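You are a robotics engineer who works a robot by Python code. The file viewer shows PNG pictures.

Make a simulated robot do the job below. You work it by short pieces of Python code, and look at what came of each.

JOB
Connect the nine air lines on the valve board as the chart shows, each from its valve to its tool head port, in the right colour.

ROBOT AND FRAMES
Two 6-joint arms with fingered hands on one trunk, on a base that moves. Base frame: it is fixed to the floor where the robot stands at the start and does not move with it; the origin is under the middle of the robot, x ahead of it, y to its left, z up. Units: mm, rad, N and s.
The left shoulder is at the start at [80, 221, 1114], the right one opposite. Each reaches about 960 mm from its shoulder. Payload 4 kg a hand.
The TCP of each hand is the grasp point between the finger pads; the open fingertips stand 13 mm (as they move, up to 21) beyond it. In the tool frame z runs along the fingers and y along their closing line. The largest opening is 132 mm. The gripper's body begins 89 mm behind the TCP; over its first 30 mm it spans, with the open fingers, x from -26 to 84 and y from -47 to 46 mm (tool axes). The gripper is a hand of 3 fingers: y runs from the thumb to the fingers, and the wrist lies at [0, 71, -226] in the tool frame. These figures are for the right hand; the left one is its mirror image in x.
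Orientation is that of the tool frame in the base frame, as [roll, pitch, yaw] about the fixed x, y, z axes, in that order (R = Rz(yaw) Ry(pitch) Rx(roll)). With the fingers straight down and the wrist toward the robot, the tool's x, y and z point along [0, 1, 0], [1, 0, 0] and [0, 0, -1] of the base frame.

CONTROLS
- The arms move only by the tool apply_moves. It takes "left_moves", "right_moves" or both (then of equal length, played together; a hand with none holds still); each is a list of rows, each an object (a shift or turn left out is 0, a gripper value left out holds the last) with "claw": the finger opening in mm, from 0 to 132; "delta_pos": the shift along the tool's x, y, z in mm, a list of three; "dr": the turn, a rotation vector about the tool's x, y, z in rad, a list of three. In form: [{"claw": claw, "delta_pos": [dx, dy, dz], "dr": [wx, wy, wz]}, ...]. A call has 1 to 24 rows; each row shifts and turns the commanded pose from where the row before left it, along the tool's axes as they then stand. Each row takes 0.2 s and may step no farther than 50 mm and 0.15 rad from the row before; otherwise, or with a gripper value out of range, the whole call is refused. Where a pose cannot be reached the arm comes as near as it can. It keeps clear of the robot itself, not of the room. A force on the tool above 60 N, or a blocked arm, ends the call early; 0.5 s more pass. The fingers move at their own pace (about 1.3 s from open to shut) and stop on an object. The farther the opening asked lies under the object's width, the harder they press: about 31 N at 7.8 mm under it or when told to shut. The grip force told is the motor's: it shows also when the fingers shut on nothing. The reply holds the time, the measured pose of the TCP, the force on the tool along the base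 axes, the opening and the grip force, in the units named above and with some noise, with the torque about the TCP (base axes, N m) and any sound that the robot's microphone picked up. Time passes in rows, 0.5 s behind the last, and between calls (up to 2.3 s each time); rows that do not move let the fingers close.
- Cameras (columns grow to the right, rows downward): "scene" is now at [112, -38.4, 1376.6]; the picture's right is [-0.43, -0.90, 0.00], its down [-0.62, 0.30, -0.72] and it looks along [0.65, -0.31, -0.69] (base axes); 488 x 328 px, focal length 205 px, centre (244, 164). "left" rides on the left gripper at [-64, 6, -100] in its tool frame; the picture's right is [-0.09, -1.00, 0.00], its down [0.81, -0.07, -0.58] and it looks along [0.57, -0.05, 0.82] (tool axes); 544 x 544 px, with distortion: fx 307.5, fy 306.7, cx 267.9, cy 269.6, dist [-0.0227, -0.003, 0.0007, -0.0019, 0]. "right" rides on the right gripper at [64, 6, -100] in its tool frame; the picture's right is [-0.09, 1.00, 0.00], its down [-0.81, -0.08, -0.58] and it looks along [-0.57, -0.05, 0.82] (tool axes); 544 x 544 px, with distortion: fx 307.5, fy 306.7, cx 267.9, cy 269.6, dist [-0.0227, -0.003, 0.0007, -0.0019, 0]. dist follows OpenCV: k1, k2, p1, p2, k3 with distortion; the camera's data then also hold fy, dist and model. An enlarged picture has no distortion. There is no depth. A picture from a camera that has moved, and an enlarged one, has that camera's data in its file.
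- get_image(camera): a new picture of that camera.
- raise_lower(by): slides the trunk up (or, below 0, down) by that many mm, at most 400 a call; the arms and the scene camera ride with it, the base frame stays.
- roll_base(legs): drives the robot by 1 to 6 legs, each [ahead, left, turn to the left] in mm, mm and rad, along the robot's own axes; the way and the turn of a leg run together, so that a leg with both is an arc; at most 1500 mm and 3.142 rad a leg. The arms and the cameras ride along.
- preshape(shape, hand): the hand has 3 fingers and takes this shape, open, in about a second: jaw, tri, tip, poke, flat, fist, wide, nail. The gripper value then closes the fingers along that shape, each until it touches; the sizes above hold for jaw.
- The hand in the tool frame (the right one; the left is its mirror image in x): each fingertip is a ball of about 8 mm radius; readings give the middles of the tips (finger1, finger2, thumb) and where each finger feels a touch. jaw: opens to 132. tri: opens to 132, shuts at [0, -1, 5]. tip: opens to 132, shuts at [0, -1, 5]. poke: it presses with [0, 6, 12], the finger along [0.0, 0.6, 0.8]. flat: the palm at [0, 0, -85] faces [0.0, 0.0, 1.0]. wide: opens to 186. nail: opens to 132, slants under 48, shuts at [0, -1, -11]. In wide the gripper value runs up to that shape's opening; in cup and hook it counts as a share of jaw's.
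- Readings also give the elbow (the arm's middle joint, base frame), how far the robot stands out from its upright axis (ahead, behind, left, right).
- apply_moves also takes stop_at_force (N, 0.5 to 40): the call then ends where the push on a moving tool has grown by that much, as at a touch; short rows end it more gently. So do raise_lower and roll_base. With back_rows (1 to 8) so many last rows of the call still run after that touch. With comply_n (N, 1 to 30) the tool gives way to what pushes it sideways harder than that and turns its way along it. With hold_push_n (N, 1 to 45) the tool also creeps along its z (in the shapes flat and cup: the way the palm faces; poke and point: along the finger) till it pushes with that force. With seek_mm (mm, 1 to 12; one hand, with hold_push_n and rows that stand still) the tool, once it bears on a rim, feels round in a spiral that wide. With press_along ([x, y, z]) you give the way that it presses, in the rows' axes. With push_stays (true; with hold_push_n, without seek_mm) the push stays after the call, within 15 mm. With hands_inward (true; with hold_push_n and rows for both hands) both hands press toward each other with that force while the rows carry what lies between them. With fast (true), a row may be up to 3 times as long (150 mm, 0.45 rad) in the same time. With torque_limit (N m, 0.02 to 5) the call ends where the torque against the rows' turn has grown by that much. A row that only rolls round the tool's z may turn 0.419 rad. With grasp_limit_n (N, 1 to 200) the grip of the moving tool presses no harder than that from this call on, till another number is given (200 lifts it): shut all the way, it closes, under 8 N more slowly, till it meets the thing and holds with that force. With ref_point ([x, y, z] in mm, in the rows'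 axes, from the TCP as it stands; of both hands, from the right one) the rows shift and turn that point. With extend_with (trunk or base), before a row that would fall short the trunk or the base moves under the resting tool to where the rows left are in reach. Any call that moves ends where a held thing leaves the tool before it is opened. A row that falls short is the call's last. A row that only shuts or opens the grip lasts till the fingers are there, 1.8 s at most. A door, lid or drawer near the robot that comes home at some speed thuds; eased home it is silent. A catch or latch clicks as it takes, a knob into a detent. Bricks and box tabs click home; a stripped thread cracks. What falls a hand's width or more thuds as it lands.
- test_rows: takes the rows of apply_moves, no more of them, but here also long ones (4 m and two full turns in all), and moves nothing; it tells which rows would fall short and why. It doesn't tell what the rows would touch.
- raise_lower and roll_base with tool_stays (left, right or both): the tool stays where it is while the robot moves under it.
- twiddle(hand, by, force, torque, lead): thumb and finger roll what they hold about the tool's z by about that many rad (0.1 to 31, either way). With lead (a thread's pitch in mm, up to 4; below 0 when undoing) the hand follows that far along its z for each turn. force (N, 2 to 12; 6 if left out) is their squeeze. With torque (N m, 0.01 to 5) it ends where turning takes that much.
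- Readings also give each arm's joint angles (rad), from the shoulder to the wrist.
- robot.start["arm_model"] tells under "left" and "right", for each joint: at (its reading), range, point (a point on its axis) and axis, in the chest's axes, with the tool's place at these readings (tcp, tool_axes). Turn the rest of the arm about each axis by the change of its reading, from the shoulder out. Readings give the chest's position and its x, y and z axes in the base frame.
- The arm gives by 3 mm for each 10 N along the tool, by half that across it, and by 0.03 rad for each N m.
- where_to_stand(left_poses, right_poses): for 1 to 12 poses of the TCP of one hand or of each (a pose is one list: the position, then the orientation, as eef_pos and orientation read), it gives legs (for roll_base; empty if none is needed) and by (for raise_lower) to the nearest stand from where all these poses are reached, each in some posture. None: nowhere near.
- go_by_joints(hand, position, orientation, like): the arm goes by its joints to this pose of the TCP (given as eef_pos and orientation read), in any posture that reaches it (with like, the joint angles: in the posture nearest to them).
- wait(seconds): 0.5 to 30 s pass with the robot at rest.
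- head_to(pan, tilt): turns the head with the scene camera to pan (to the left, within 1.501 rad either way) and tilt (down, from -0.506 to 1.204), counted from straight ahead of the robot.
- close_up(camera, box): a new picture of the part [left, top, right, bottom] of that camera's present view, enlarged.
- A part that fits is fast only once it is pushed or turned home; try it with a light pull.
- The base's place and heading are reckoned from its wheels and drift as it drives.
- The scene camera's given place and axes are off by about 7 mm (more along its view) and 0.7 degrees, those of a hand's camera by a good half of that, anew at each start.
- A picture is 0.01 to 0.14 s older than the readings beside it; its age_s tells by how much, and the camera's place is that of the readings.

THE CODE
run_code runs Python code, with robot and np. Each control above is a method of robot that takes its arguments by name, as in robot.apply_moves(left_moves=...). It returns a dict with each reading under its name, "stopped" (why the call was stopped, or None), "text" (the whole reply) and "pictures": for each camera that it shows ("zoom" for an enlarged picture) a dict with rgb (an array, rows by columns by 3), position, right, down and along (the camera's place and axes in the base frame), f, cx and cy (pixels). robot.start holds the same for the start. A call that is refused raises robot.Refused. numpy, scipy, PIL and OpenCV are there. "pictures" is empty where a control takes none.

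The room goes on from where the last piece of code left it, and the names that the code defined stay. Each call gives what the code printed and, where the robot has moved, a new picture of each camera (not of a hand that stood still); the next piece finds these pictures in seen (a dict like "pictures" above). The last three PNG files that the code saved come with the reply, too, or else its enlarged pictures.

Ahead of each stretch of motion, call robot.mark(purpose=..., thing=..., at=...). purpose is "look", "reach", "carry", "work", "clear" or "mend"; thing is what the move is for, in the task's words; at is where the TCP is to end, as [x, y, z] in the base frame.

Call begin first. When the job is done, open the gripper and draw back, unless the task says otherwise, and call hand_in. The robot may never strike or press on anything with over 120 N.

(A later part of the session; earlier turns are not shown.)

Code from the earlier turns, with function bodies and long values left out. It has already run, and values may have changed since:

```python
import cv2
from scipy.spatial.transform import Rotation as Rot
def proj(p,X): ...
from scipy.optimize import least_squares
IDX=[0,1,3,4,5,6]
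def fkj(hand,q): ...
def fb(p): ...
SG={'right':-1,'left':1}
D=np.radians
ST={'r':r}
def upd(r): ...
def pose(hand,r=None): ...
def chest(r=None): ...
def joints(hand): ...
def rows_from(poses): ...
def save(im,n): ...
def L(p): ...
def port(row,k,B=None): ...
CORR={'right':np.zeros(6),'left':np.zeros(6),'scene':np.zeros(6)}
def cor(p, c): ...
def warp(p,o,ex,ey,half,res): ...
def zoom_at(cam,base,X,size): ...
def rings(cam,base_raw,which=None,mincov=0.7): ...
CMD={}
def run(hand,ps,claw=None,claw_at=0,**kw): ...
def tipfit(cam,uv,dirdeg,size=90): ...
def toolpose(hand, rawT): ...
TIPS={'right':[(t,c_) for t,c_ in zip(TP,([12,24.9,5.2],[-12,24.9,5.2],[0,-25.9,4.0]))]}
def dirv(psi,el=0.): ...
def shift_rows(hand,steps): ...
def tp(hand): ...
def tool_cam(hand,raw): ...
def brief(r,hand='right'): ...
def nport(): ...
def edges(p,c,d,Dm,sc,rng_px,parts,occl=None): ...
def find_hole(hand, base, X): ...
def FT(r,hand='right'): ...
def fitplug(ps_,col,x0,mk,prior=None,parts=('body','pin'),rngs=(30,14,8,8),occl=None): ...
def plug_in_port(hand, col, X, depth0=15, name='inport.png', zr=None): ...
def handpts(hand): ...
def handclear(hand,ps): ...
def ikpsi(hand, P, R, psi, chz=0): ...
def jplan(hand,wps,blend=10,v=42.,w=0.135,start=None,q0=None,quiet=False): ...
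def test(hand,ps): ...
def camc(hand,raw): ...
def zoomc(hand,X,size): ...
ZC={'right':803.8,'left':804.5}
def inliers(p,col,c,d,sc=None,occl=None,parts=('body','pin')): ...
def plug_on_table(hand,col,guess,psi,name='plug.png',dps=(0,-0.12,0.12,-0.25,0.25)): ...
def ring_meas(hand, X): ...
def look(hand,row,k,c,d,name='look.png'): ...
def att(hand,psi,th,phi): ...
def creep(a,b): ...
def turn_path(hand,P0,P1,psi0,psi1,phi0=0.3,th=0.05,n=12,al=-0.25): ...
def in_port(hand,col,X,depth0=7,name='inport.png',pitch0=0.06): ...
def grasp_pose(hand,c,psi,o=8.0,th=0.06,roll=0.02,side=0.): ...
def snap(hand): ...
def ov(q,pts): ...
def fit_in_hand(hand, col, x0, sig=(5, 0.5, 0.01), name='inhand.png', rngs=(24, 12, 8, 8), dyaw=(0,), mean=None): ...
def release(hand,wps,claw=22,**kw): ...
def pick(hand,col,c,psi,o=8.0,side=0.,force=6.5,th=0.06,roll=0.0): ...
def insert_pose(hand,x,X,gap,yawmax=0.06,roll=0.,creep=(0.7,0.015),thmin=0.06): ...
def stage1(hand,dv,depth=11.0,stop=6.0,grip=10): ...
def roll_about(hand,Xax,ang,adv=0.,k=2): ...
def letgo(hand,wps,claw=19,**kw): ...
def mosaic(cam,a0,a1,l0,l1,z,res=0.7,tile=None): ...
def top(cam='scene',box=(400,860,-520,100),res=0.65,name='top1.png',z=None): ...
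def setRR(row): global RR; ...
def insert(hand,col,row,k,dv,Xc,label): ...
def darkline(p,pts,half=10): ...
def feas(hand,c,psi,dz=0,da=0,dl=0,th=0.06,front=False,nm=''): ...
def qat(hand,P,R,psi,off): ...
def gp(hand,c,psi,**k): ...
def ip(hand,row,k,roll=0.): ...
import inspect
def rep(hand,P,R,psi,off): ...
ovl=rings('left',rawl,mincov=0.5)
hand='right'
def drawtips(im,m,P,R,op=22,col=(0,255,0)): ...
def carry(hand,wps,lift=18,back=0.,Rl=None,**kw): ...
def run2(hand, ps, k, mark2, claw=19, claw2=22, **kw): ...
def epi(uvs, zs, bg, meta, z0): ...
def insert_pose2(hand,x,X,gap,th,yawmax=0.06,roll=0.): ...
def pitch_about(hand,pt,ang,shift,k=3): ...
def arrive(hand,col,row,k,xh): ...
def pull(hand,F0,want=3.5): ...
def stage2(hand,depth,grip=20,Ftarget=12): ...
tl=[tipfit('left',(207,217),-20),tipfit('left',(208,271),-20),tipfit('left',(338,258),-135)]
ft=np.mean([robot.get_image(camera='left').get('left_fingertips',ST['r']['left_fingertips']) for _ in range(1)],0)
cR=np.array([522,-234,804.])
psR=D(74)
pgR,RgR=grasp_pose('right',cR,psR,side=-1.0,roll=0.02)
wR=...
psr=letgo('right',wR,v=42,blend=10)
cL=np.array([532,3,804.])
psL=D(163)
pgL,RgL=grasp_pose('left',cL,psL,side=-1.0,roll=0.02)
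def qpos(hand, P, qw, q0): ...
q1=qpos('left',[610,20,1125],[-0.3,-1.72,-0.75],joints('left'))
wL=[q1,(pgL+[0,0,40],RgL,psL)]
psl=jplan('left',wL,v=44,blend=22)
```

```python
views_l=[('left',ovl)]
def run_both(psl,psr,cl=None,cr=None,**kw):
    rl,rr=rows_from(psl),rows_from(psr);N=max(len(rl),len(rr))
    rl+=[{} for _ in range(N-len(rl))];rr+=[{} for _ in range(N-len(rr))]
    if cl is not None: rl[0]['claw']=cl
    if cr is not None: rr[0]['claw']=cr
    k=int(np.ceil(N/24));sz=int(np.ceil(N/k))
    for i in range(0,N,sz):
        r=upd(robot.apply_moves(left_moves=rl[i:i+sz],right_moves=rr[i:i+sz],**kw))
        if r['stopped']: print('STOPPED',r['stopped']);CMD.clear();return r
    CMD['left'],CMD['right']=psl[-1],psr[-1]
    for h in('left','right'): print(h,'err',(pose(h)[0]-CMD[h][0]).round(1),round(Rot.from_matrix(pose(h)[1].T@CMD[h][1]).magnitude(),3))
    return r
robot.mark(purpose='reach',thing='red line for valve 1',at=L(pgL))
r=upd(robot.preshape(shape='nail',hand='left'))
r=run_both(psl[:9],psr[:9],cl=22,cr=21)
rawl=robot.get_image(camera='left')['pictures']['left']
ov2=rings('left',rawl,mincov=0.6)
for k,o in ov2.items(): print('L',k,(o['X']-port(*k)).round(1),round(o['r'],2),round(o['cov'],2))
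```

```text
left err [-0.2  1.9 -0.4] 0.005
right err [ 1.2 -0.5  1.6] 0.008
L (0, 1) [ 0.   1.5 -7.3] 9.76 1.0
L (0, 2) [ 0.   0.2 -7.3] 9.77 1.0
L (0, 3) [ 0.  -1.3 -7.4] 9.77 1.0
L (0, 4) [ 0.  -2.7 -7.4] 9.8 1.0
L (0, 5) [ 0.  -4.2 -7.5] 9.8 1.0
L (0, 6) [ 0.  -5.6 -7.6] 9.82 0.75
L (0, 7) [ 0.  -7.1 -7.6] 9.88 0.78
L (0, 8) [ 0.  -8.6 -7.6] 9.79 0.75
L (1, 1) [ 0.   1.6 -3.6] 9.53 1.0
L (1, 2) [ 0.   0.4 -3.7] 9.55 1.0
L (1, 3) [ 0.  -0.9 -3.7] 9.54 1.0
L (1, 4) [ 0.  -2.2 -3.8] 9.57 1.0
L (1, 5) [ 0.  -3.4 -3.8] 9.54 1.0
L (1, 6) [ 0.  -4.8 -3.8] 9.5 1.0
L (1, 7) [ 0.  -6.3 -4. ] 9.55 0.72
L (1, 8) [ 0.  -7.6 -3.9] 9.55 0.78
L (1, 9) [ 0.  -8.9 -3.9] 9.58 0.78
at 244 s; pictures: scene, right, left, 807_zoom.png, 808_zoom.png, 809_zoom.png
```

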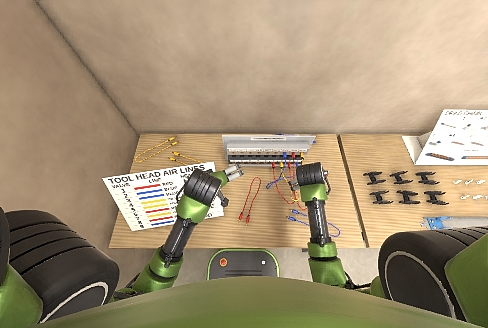

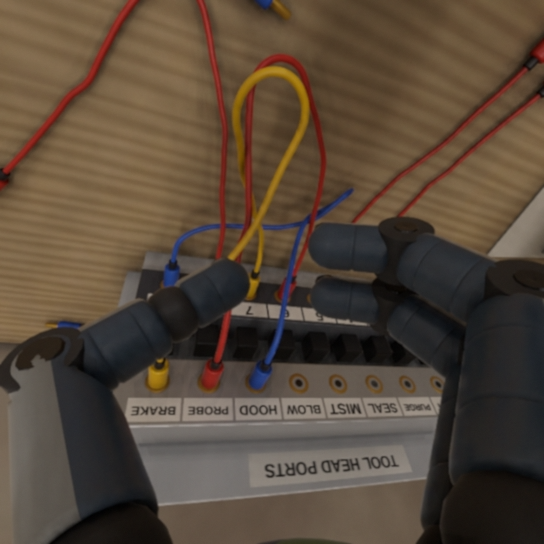

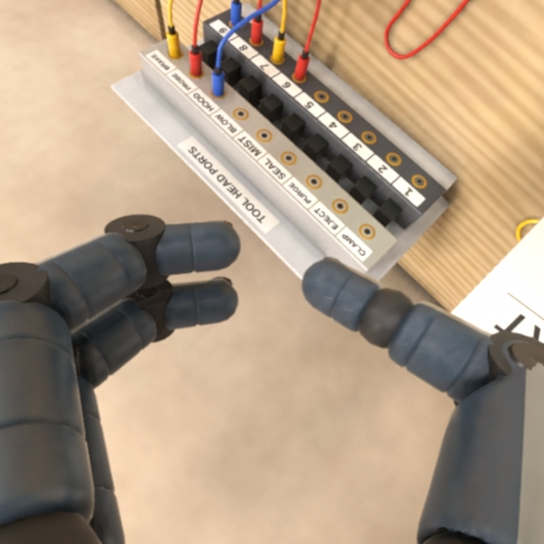

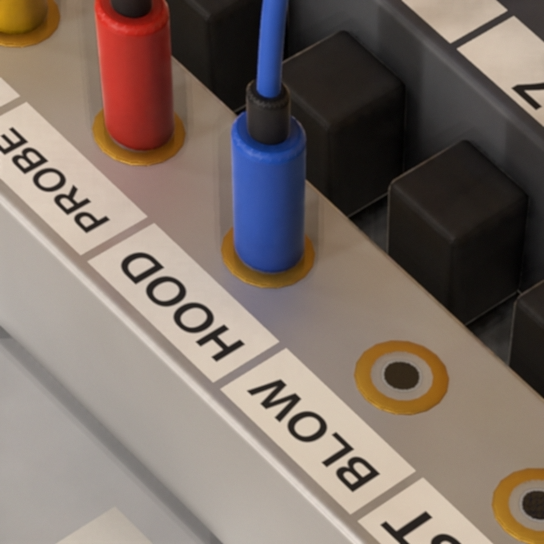

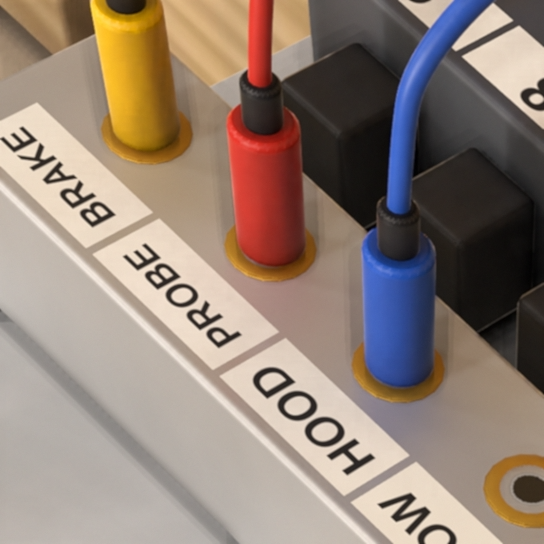

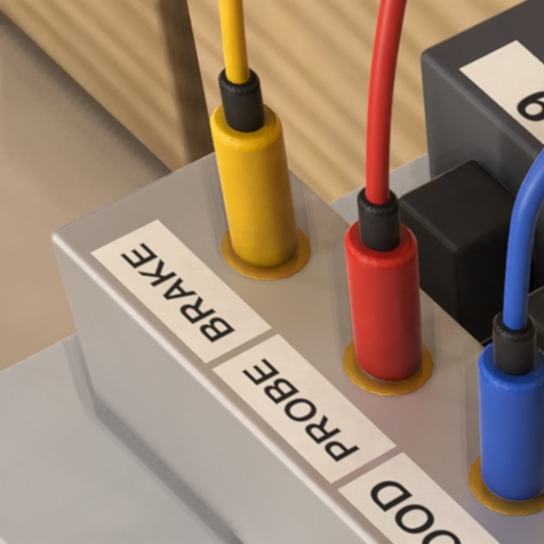

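```python
views_l.append(('left',ov2))
def calib(hand,views,tips,sp=1.0,sr=0.004,st=0.35,extra=None):
    nv=len(views)
    def res(x):
        c=x[:6];out=[]
        for i,(hn,ov) in enumerate(views):
            dp,dr=x[6+6*i:9+6*i],x[9+6*i:12+6*i]
            for (row,k),o in ov.items():
                p=cor(o['raw'],c);T,A=toolpose(hand,o['raw']);X=T+Rot.from_rotvec(dr).apply(port(row,k)-T)+dp;d=np.linalg.norm(X-p['position'])
                out+=list((proj(p,X)[0]-o['uv'])/p['f']*d/0.3)
            out+=list(dp/sp)+list(dr/sr)
        for t,c_ in tips:
            T,A=toolpose(hand,t['raw']);p=cor(t['raw'],c);X=T+A@np.array(c_);d=np.linalg.norm(X-p['position'])
            out+=list((proj(p,X)[0]-t['uv'])/p['f']*d/st)
        out+=list(c[:3]/0.007)+list(c[3:]/4.5)
        return np.array(out)
    so=least_squares(res,np.zeros(6+6*nv),x_scale=[.01]*3+[1]*3+([1]*3+[.01]*3)*nv,loss='soft_l1')
    sd=np.sqrt(np.diag(np.linalg.inv(so.jac.T@so.jac)))
    print('cam',so.x[:6].round(4),'sd',sd[:6].round(4),'views',so.x[6:].round(3),'rms',np.sqrt(np.mean(so.fun**2)).round(2),'tips',so.fun[-6-2*len(tips):-6].round(1))
    return so.x[:6]
c_a=calib('left',views_l,[]);c_b=calib('left',views_l,TIPS['left'])
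# compare finger outlines: left camera against mirrored right camera
def toolview(hand,c,X0,half=22,res=0.08):
    CORR[hand],old=c,CORR[hand]
    base=tool_cam(hand,robot.get_image(camera=hand)['pictures'][hand])[0];s=-SG[hand]
    X=np.array(X0,float)*[s,1,1];q=tool_cam(hand,zoom_at(hand,base,X,min(330,2.4*half*307/np.linalg.norm(X-base['position']))))[0];CORR[hand]=old
    v=np.array(X0,float)-np.array([64,6,-100.]);v/=np.linalg.norm(v);ex=np.array([0,1.,0]);ex-=v*(ex@v);ex/=np.linalg.norm(ex);ey=np.cross(v,ex)
    return warp(q,X,ex*[s,1,1],ey*[s,1,1],half,res)[0]
ims=[]
for X0 in([12,19,-11],[-12,19,-11],[0,-20,-12]):
    a_=toolview('right',CORR['right'],X0,14,0.07);b_=toolview('left',c_b,X0,14,0.07)
    ga=cv2.cvtColor(a_,cv2.COLOR_RGB2GRAY);e=cv2.Canny(cv2.GaussianBlur(ga,(0,0),2),4,10);b2=b_.copy();b2[e>0]=(0,255,0)
    ims.append(np.concatenate([a_,b2],0))
save(np.concatenate(ims,1),'tips.png');print(ST['r']['left_fingertips'],ST['r']['right_fingertips'])
```

```text
cam [-0.005 -0.     0.003 -0.65  -2.406  7.695] sd [0.003 0.003 0.003 1.11  0.95  1.085] views [ 0.348  0.257  0.095 -0.002 -0.     0.    -0.482 -0.172  0.218  0.001  0.002 -0.001] rms 0.41 tips []
cam [-0.006  0.001  0.003 -1.28  -2.21   5.474] sd [0.003 0.003 0.003 0.48  0.457 1.079] views [-0.289 -0.333  0.408 -0.002 -0.    -0.002 -2.266  0.088  1.319  0.001  0.002 -0.001] rms 0.56 tips [-0.2 -1.3 -1.3  0.5  0.9  0.6]
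[[-11.8, 18.5, -11.1], [12.2, 18.1, -10.6], [-0.2, -19.1, -13.7]] [[11.7, 18.0, -11.1], [-12.2, 18.3, -10.5], [0.1, -18.7, -12.6]]
at 244 s; pictures: tips.png
```

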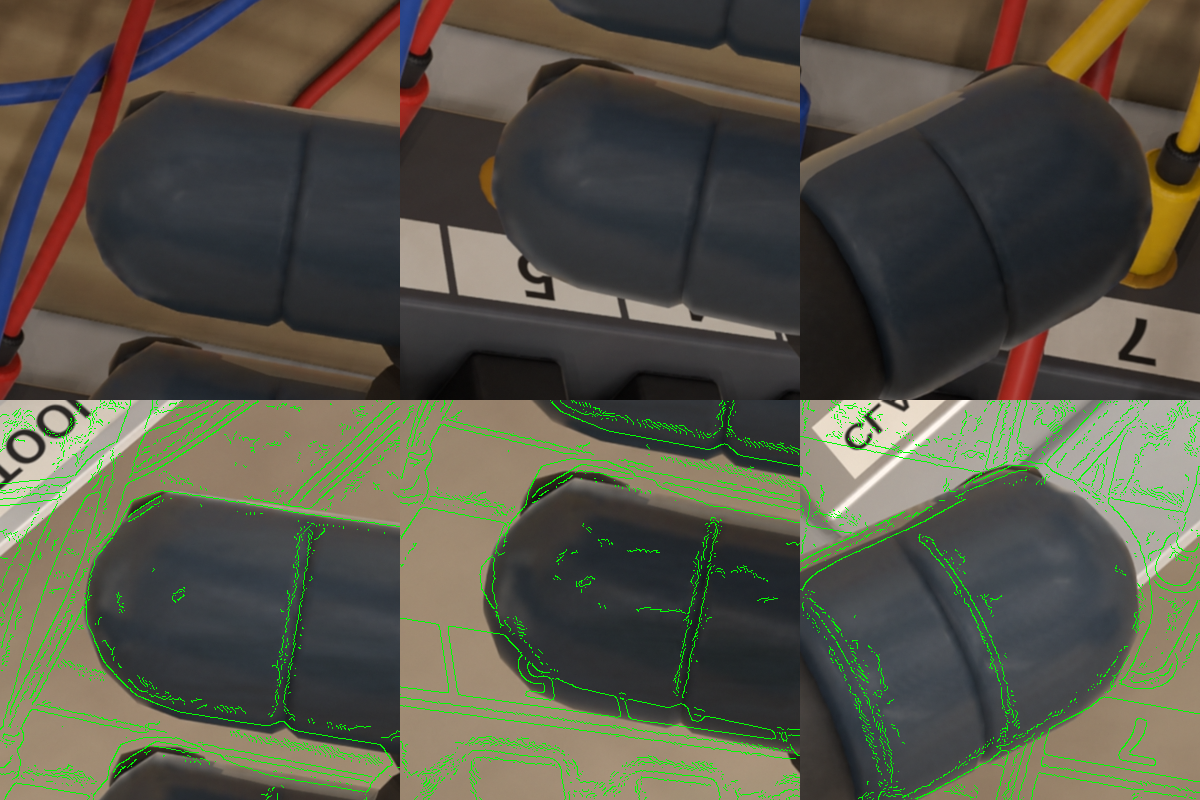

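```python
def cmpviews(c):
    ims=[]
    for X0,hf in(([12,19,-11],14),([0,-20,-12],14),([12,62,-42],22),([0,-58,-48],22)):
        a_=toolview('right',CORR['right'],X0,hf,hf/180);b_=toolview('left',c,X0,hf,hf/180)
        ga=cv2.cvtColor(a_,cv2.COLOR_RGB2GRAY);e=cv2.Canny(cv2.GaussianBlur(ga,(0,0),2.5),8,18);b2=b_.copy();b2[e>0]=(0,255,0)
        ims.append(np.concatenate([a_,b2],0))
    return np.concatenate(ims,1)
save(cmpviews(c_a),'tips.png')
```

```text
Traceback (most recent call last):
  File "code148", line 5, in cmpviews
    a_=toolview('right',CORR['right'],X0,hf,hf/180);b_=toolview('left',c,X0,hf,hf/180)
                                                       ~~~~~~~~^^^^^^^^^^^^^^^^^^^^^^^
  File "code147", line 27, in toolview
    X=np.array(X0,float)*[s,1,1];q=tool_cam(hand,zoom_at(hand,base,X,min(330,2.4*half*307/np.linalg.norm(X-base['position']))))[0];CORR[hand]=old
                                   ~~~~~~~~^^^^^^^^^^^^^^^^^^^^^^^^^^^^^^^^^^^^^^^^^^^^^^^^^^^^^^^^^^^^^^^^^^^^^^^^^^^^^^^^^^^^
  File "code39", line 4, in tool_cam
    rt=tfp(raw);T,A=toolpose(hand,rt);p=cor(rt,CORR[hand]);q=dict(p);q['position']=A.T@(p['position']-T)
  File "code18", line 4, in tfp
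    q=dict(p)
TypeError: 'NoneType' object is not iterable
at 244 s; pictures: 828_zoom.png, 830_zoom.png, 832_zoom.png
```

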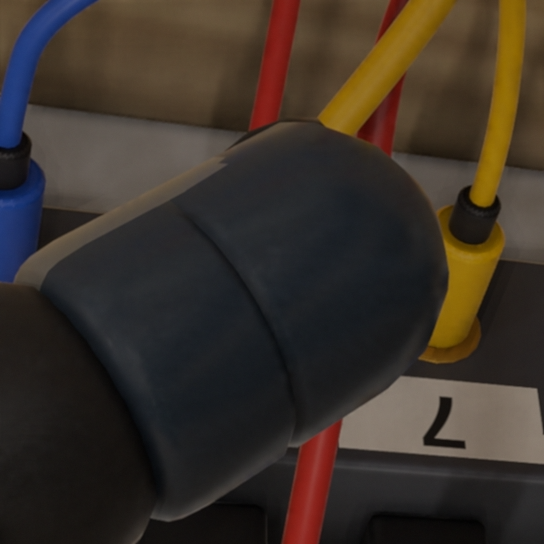

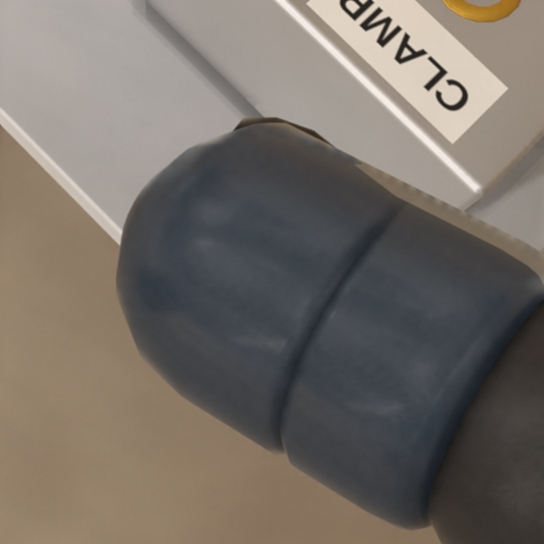

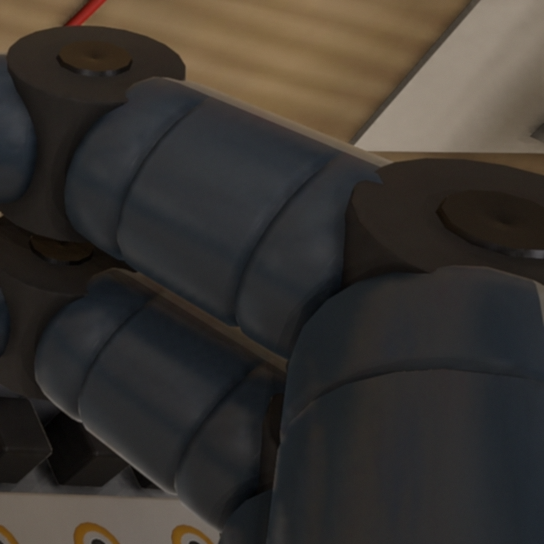

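```python
CORR['left']=c_a.copy()
def cmpviews(c):
    ims=[]
    for X0,hf in(([12,19,-11],14),([0,-20,-12],14),([20,44,-30],20),([5,-44,-36],20)):
        a_=toolview('right',CORR['right'],X0,hf,hf/180);b_=toolview('left',c,X0,hf,hf/180)
        ga=cv2.cvtColor(a_,cv2.COLOR_RGB2GRAY);e=cv2.Canny(cv2.GaussianBlur(ga,(0,0),2.0),8,16);b2=b_.copy();b2[e>0]=(0,255,0)
        ims.append(np.concatenate([a_,b2],0))
    return np.concatenate(ims,1)
save(cmpviews(c_a),'tips.png')
```

```text
at 244 s; pictures: tips.png
```

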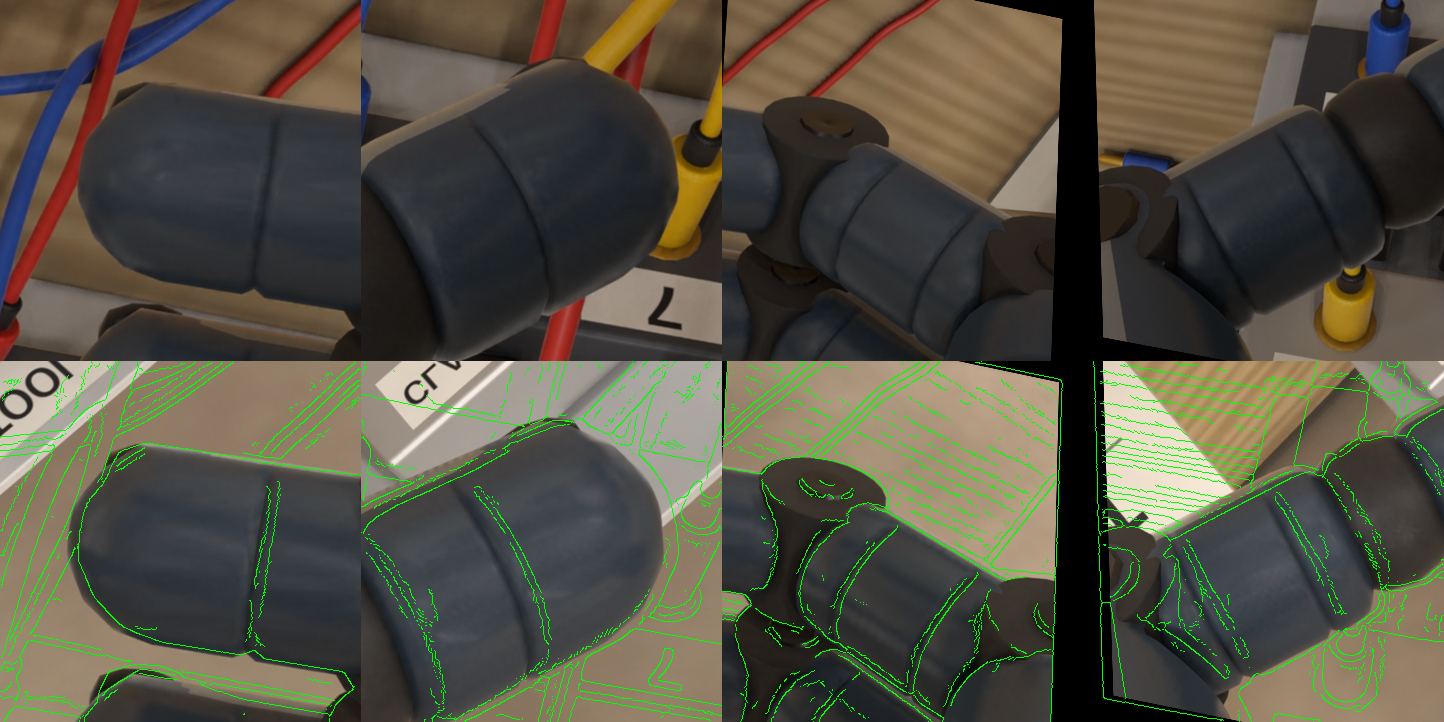

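```python
CORR['left']=np.array([-0.005,0.002,0.003,-1.8,-2.4,7.2]);ZC['left']=803.8
r=run_both(psl[8:],psr[8:])
cR1,psR1=plug_on_table('right','blue',cR,psR,name='plugR.png')
cL1,psL1=plug_on_table('left','red',cL,psL,name='plugL.png')
```

```text
left err [ 2.3 -0.6 -1.1] 0.002
right err [ 0.3 -0.6  0.8] 0.008
plug [ 516.18 -231.43] 70.6 inl 116 of 116 0.31
plug [523.955   5.279] 161.9 inl 42 of 67 1.57
at 249 s; pictures: scene, right, left, plugR.png, plugL.png
```

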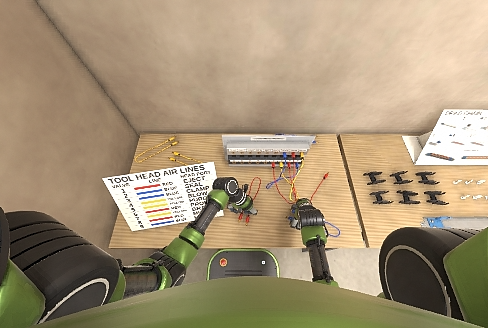

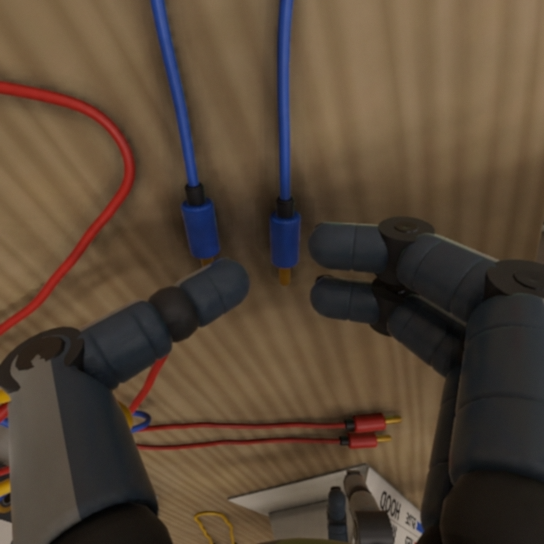

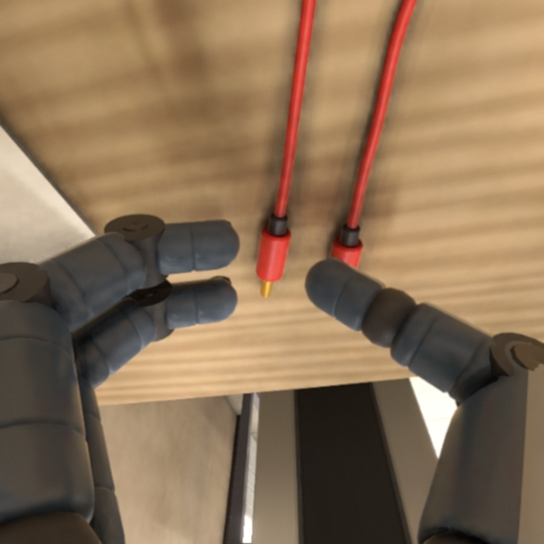

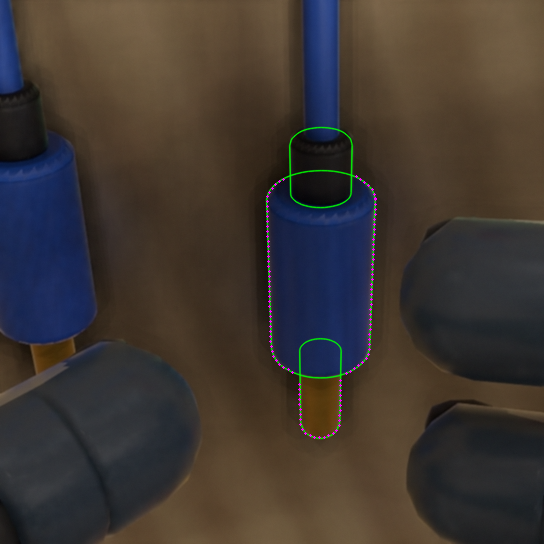

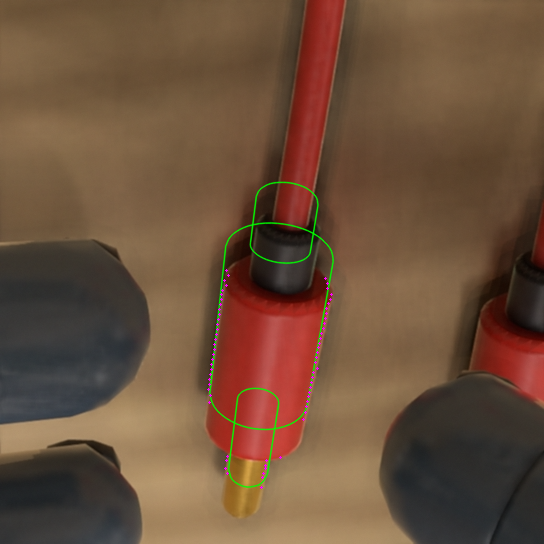

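```python
p=zoomc('left',np.array([519,7,804.]),135);f=cv2.GaussianBlur(p['rgb'],(0,0),1).astype(float);s=f.sum(2)+12
def sh(v,lo,hi): return cv2.cvtColor(cv2.applyColorMap(np.uint8(np.clip((v-lo)/(hi-lo),0,1)*255),cv2.COLORMAP_JET),cv2.COLOR_BGR2RGB)
save(np.concatenate([p['rgb'],sh((f[...,0]-f[...,1])/s,0,0.5),sh((f[...,0]-f[...,2])/s,0,0.5)],1),'dbg.png')
```

```text
at 249 s; pictures: dbg.png
```

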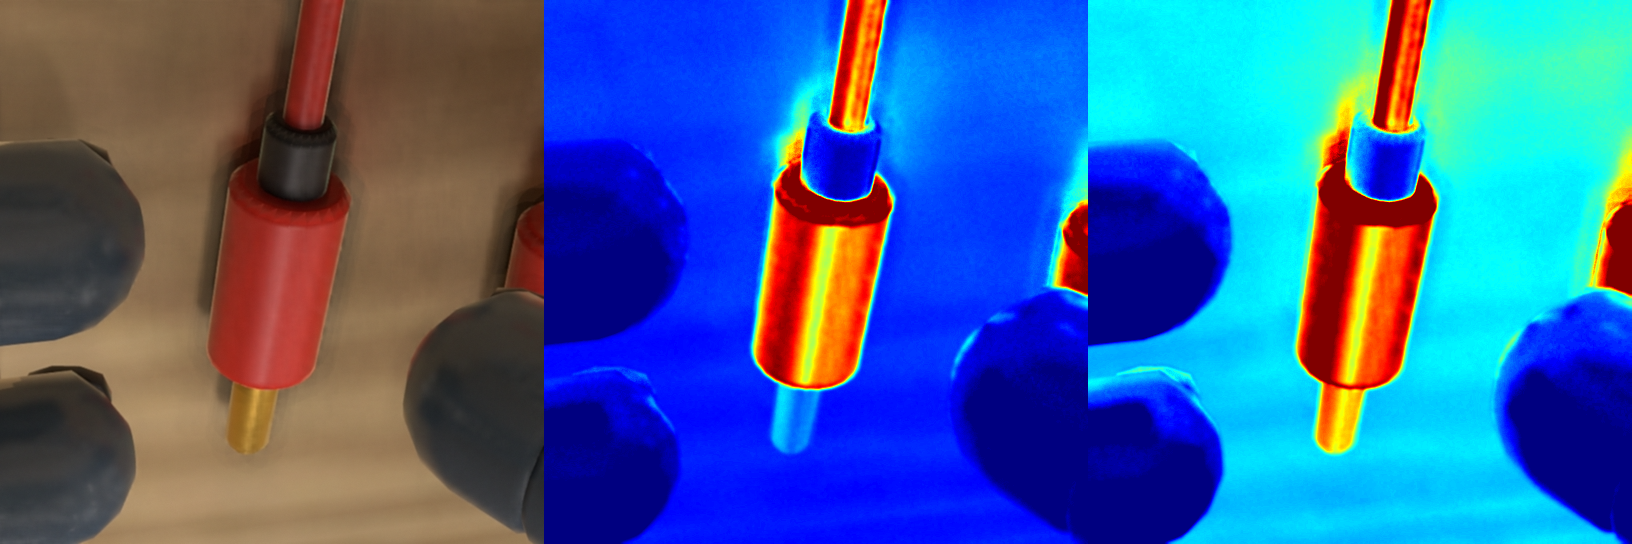

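```python
def scores(im,col):
    k=1.17 if hand=='left' else 1.0
    f=cv2.GaussianBlur(im,(0,0),1.0).astype(float);R_,G_,B_=f[...,0],f[...,1],f[...,2];s=(R_+G_+B_+12)/k
    body={'blue':np.clip(((B_-R_)/s-0.13)/0.2,-0.3,1),'red':np.clip(((R_-G_)/s-0.17)/0.20,-0.2,1),'yellow':np.clip(((G_-B_)/s-0.16)/0.16,-0.2,1)}[col]
    pin=np.clip(((R_-B_)/s-0.26)/0.16,-0.2,1)
    black=np.clip((110-np.maximum(np.maximum(R_,G_),B_)*1.6)/50,0,1)*np.clip((0.2-np.abs(R_-B_)/s)/0.1,0,1)
    return dict(body=body,pin=pin,black=black)
hand='left'
cL1,psL1=plug_on_table('left','red',[519,7],D(162),name='plugL.png')
```

```text
plug [518.516   7.024] 160.6 inl 85 of 113 0.5
at 249 s; pictures: plugL.png
```

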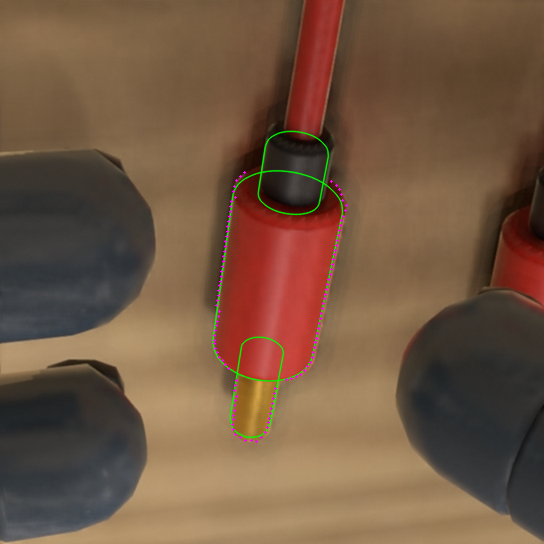

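```python
H_=pick('left','red',cL1,psL1,o=8.0,side=-0.3,th=0.06,roll=0.02,claw=19,force=7)
```

```text
down 799.0 [None, None, [-2.2, -29.8, -11.2]] [0.643 0.848 1.72 ]
in hand [ 4.2  0.1 -6.7] yaw -0.3 el 3.4 tip [32.1 -0.1 -5. ] inl 236 of 331 1.08
shut 9.7 4.9 [[-11.7, 11.5, -11.2], [12.3, 12.0, -11.0], [1.1, -13.1, -12.4]] [[-7.9, 7.2, -10.0], [11.4, 5.8, -10.0], [-0.1, -7.0, -9.7]] 798.6
in hand [ 4.8 -0.1 -6.5] yaw -2.5 el 3.4 tip [32.7 -1.3 -4.8] inl 100 of 216 1.72
at 253 s; pictures: scene, left, inhand0.png, inhand.png
```

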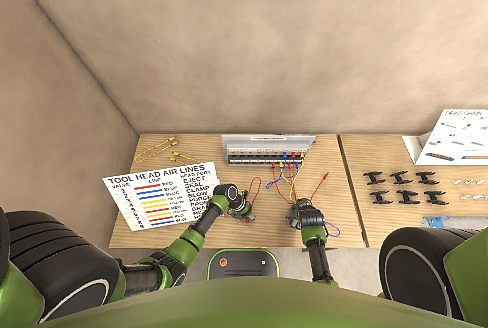

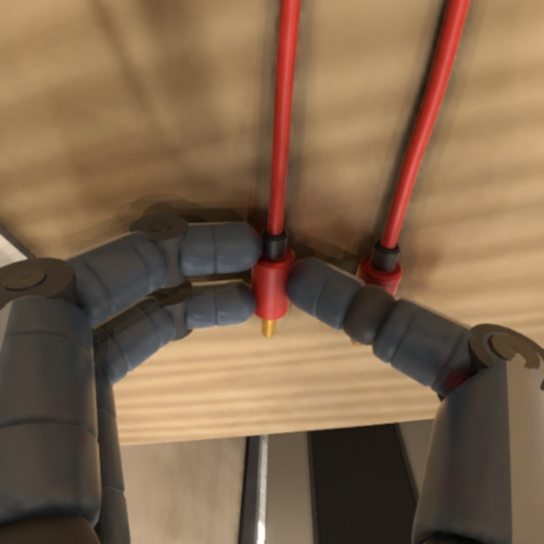

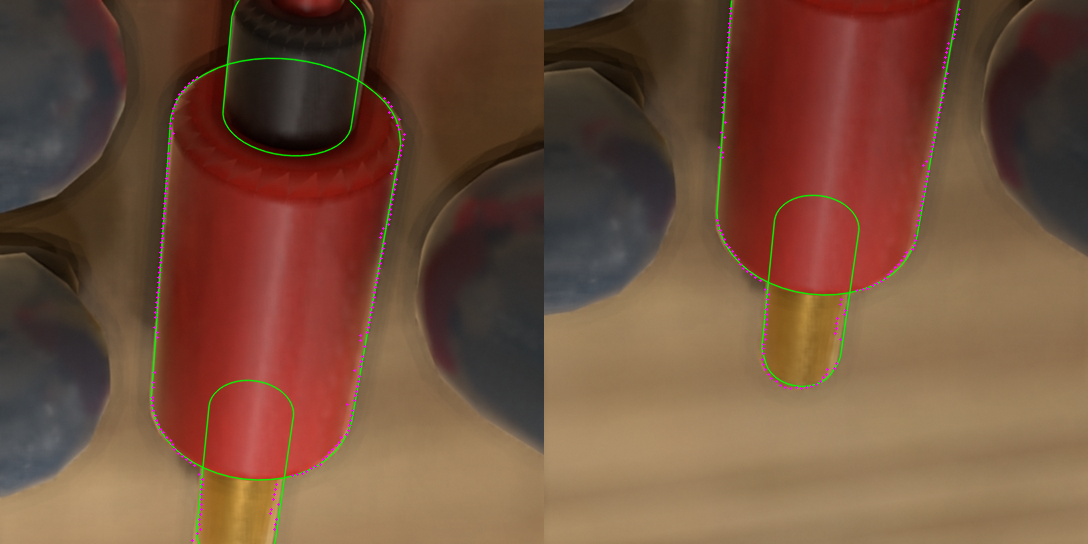

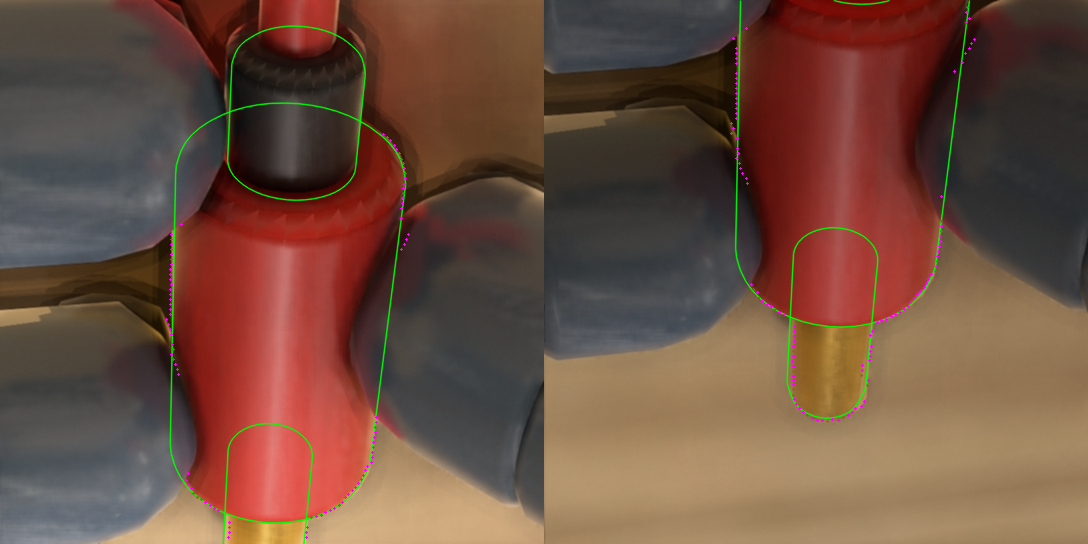

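```python
T,A=CMD[hand];sh=-dirv(psL1)*3.4
rows=[{'claw':17},shift_rows(hand,[sh+[0,0,1.5]])[0],shift_rows(hand,[[0,0,-1.2]])[0]]
r=upd(robot.apply_moves(left_moves=rows));CMD[hand]=(T+sh+[0,0,0.3],A)
r=upd(robot.apply_moves(left_moves=[{'claw':0},{}],grasp_limit_n=7,hold_push_n=3));print('shut',r[hand+'_grip_width'],r[hand+'_gripper_force'],r[hand+'_fingertips'],r.get(hand+'_touch'),r[hand+'_eef_pos'][2])
CMD[hand]=(np.r_[CMD[hand][0][:2],797.0],A)
H_=fit_in_hand(hand,'red',[8,0,-6.3,-0.04,0.06],sig=(3,0.5,0.005),dyaw=(0,-0.06,0.06))
```

```text
shut 8.0 7.1 [[-12.0, 10.8, -11.1], [11.9, 11.8, -11.1], [0.2, -13.1, -13.3]] [[-11.9, 5.0, -11.0], [11.4, 5.6, -10.6], [-1.0, -8.4, -8.9]] 798.5
in hand [ 7.8 -0.2 -6.3] yaw -5.2 el 3.4 tip [35.7 -2.8 -4.6] inl 117 of 204 1.15
at 256 s; pictures: scene, inhand.png
```

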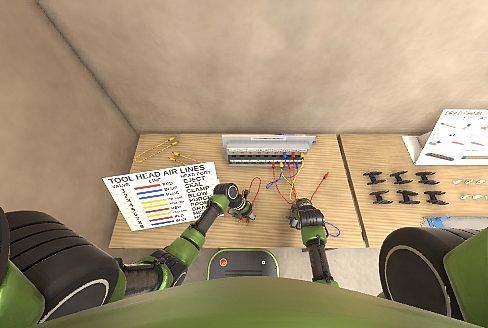

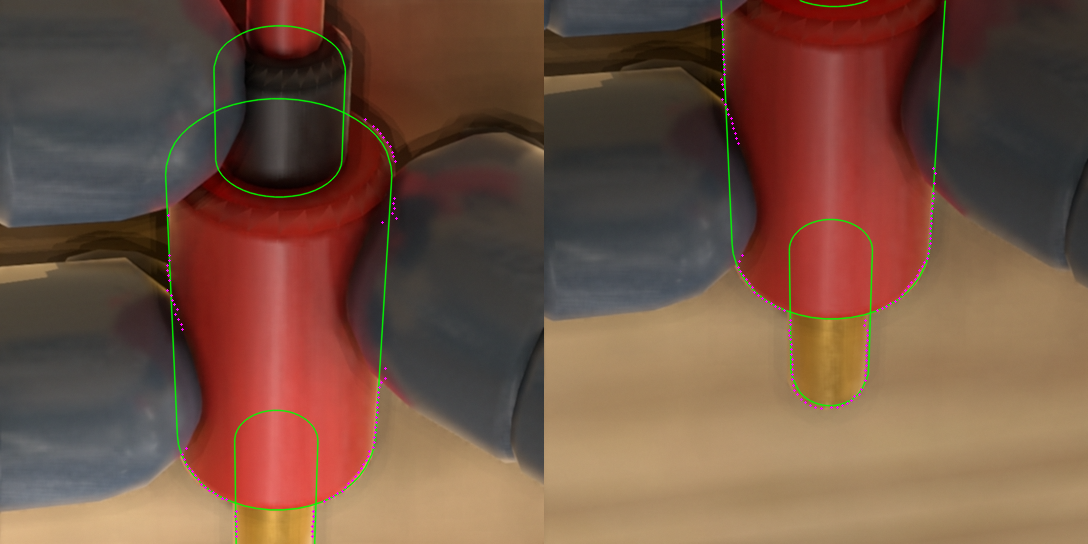

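```python
pi_,Ri=insert_pose(hand,H_[0],port(0,1),14.0,roll=0.0,creep=(0.3,0),yawmax=0.08)
wps=[([565,-2,842],att(hand,D(108),0.06,-0.16),D(108)),([645,8,852],att(hand,D(48),0.08,-0.12),D(48)),(pi_+[-25,-4,10],Ri),(pi_,Ri)]
ps=carry(hand,wps,v=34,blend=10)
for p_,R_ in ps: print(p_.round(),end=' ')
print()
if test(hand,ps):
    robot.mark(purpose='carry',thing='red line to valve 1',at=L(pi_))
    r=run(hand,ps);brief(r,hand)
    setRR(0); xh,ch_,dh,dv,Xc=arrive(hand,'red',0,1,H_[0]);print(pose(hand)[0]-CMD[hand][0],tp(hand)[0]-CMD[hand][0])
```

```text
rows 24 margin 0.08 err 0.1 arm {'wall': 238, 'board': 23, 'chart': 42, 'table': 117} hand {'table': 5, 'wall': 247, 'chart': 22, 'board': 30} end q [-0.49  0.45  0.77 -0.65 -1.52 -0.99]
[529.   4. 797.] [529.   4. 801.] [529.   4. 808.] [531.   4. 817.] [535.   3. 824.] [539.   2. 827.] [544.   1. 830.] [550.   1. 833.] [555.  -0. 836.] [561.  -1. 839.] [568.  -1. 842.] [576.  -1. 843.] [586.   1. 845.] [596.   2. 846.] [606.   3. 847.] [616.   4. 848.] [627.   6. 850.] [637.   7. 851.] [648.  10. 852.] [659.  14. 852.] [670.  19. 852.] [680.  23. 851.] [690.  27. 851.] [700.  31. 851.] [710.  35. 851.] [728.  40. 846.] [740.  42. 841.] 
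every row is in reach
clock: 262.5
left_wrist_force: [-0.4, -0.5, -1.3]
left_ft_torque: [-0.02, 0.03, 0.02]
left_grip_width: 8.1
left_gripper_force: 7.1
left_fingertips: [[-12.0, 10.8, -11.1], [11.9, 11.8, -11.1], [0.0, -12.9, -12.3]]
left_touch: [[-12.0, 5.0, -10.1], [11.0, 6.1, -9.4], [0.6, -5.7, -11.1]]
left_joint angles: [-0.494, 0.435, 0.0, 0.801, -0.649, -1.527, -0.993]
in hand [ 7.9 -0.2 -5.6] yaw -5.3 el 1.0 tip [35.8 -2.8 -5.1] inl 152 of 201 0.72
ring off [-0.   0.4 -0.1] r 9.543 cov 0.94 range diff -1.8
port - tip [13.2  0.4 -0.4] port [789.1  42.6 847.7]
world pitch 2.5 yaw 1.1
[ 0.773 -2.339  0.027] [ 0.945 -2.217 -1.901]
at 263 s; pictures: scene, left, inhand.png, look.png
```

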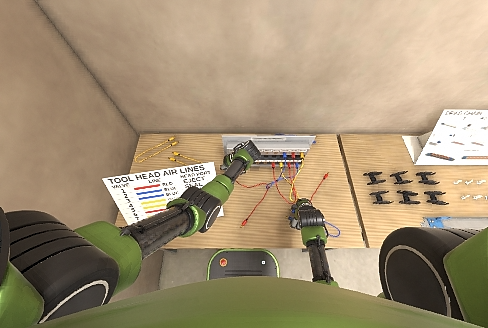

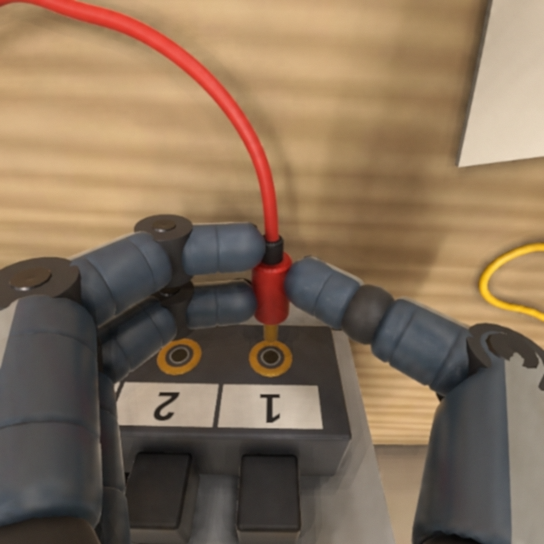

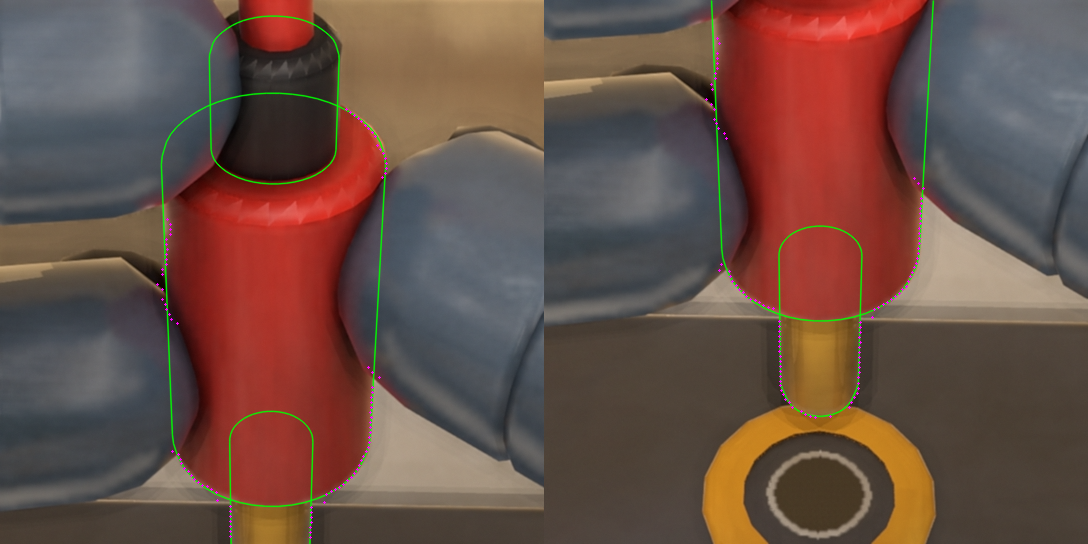

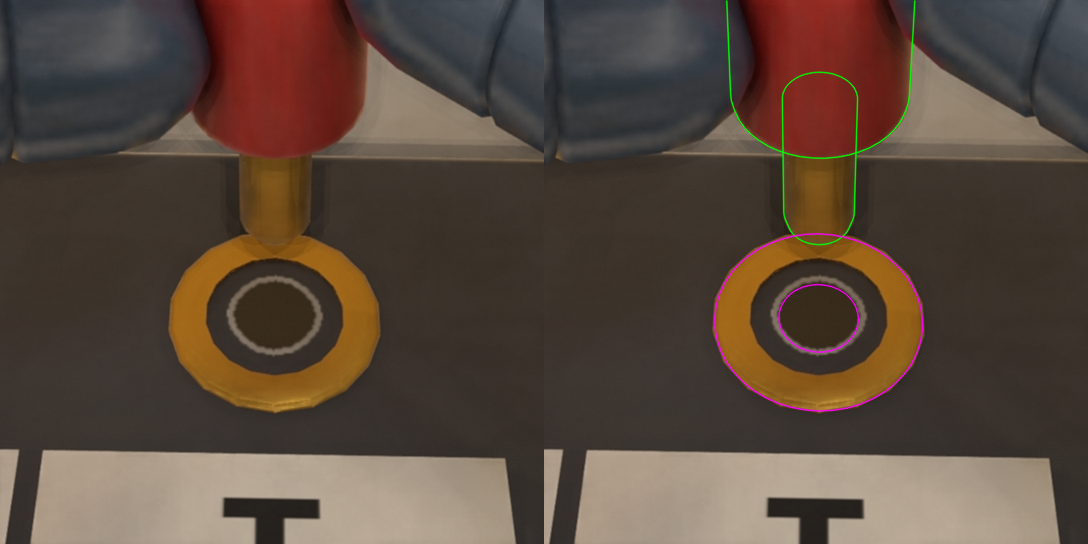

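```python
ok=insert(hand,'red',0,1,dv+[0,0,0.6],Xc,'red line into valve 1');print(ok)
top('scene',(400,900,-480,120),0.62,'top1.png',z=806)
```

```text
F (array([-5.152, -0.529,  0.9  ]), array([-0.012, -0.066,  0.   ])) grip 7.7 10.1 [[-12.6, 5.0, -10.8], [11.6, 5.7, -9.8], [1.0, -5.4, -11.4]] depth by arm 9.9 None
ring (array([790.2,  42.6, 849.3]), 0.67) depth 9.1 yaw,pitch [0.8 2.9] [-0.2 -0.3] inl 41 69
home: ['heard: snap'] None F (array([-13.424,   0.446,   1.26 ]), array([-0.002, -0.323,  0.01 ])) grip 7.8 20.1 [[-10.5, 5.1, -7.8], [11.0, 6.2, -10.1], [0.1, -5.5, -13.0]] [769.617  40.494 841.358]
pull [3.034 1.58  1.61 ] grip 14.6 7.1 cmd [765.887  42.191 839.369] meas [768.845  39.357 841.9  ] None None
True
at 268 s; pictures: scene, left, inport.png, snap.png, top1.png
```

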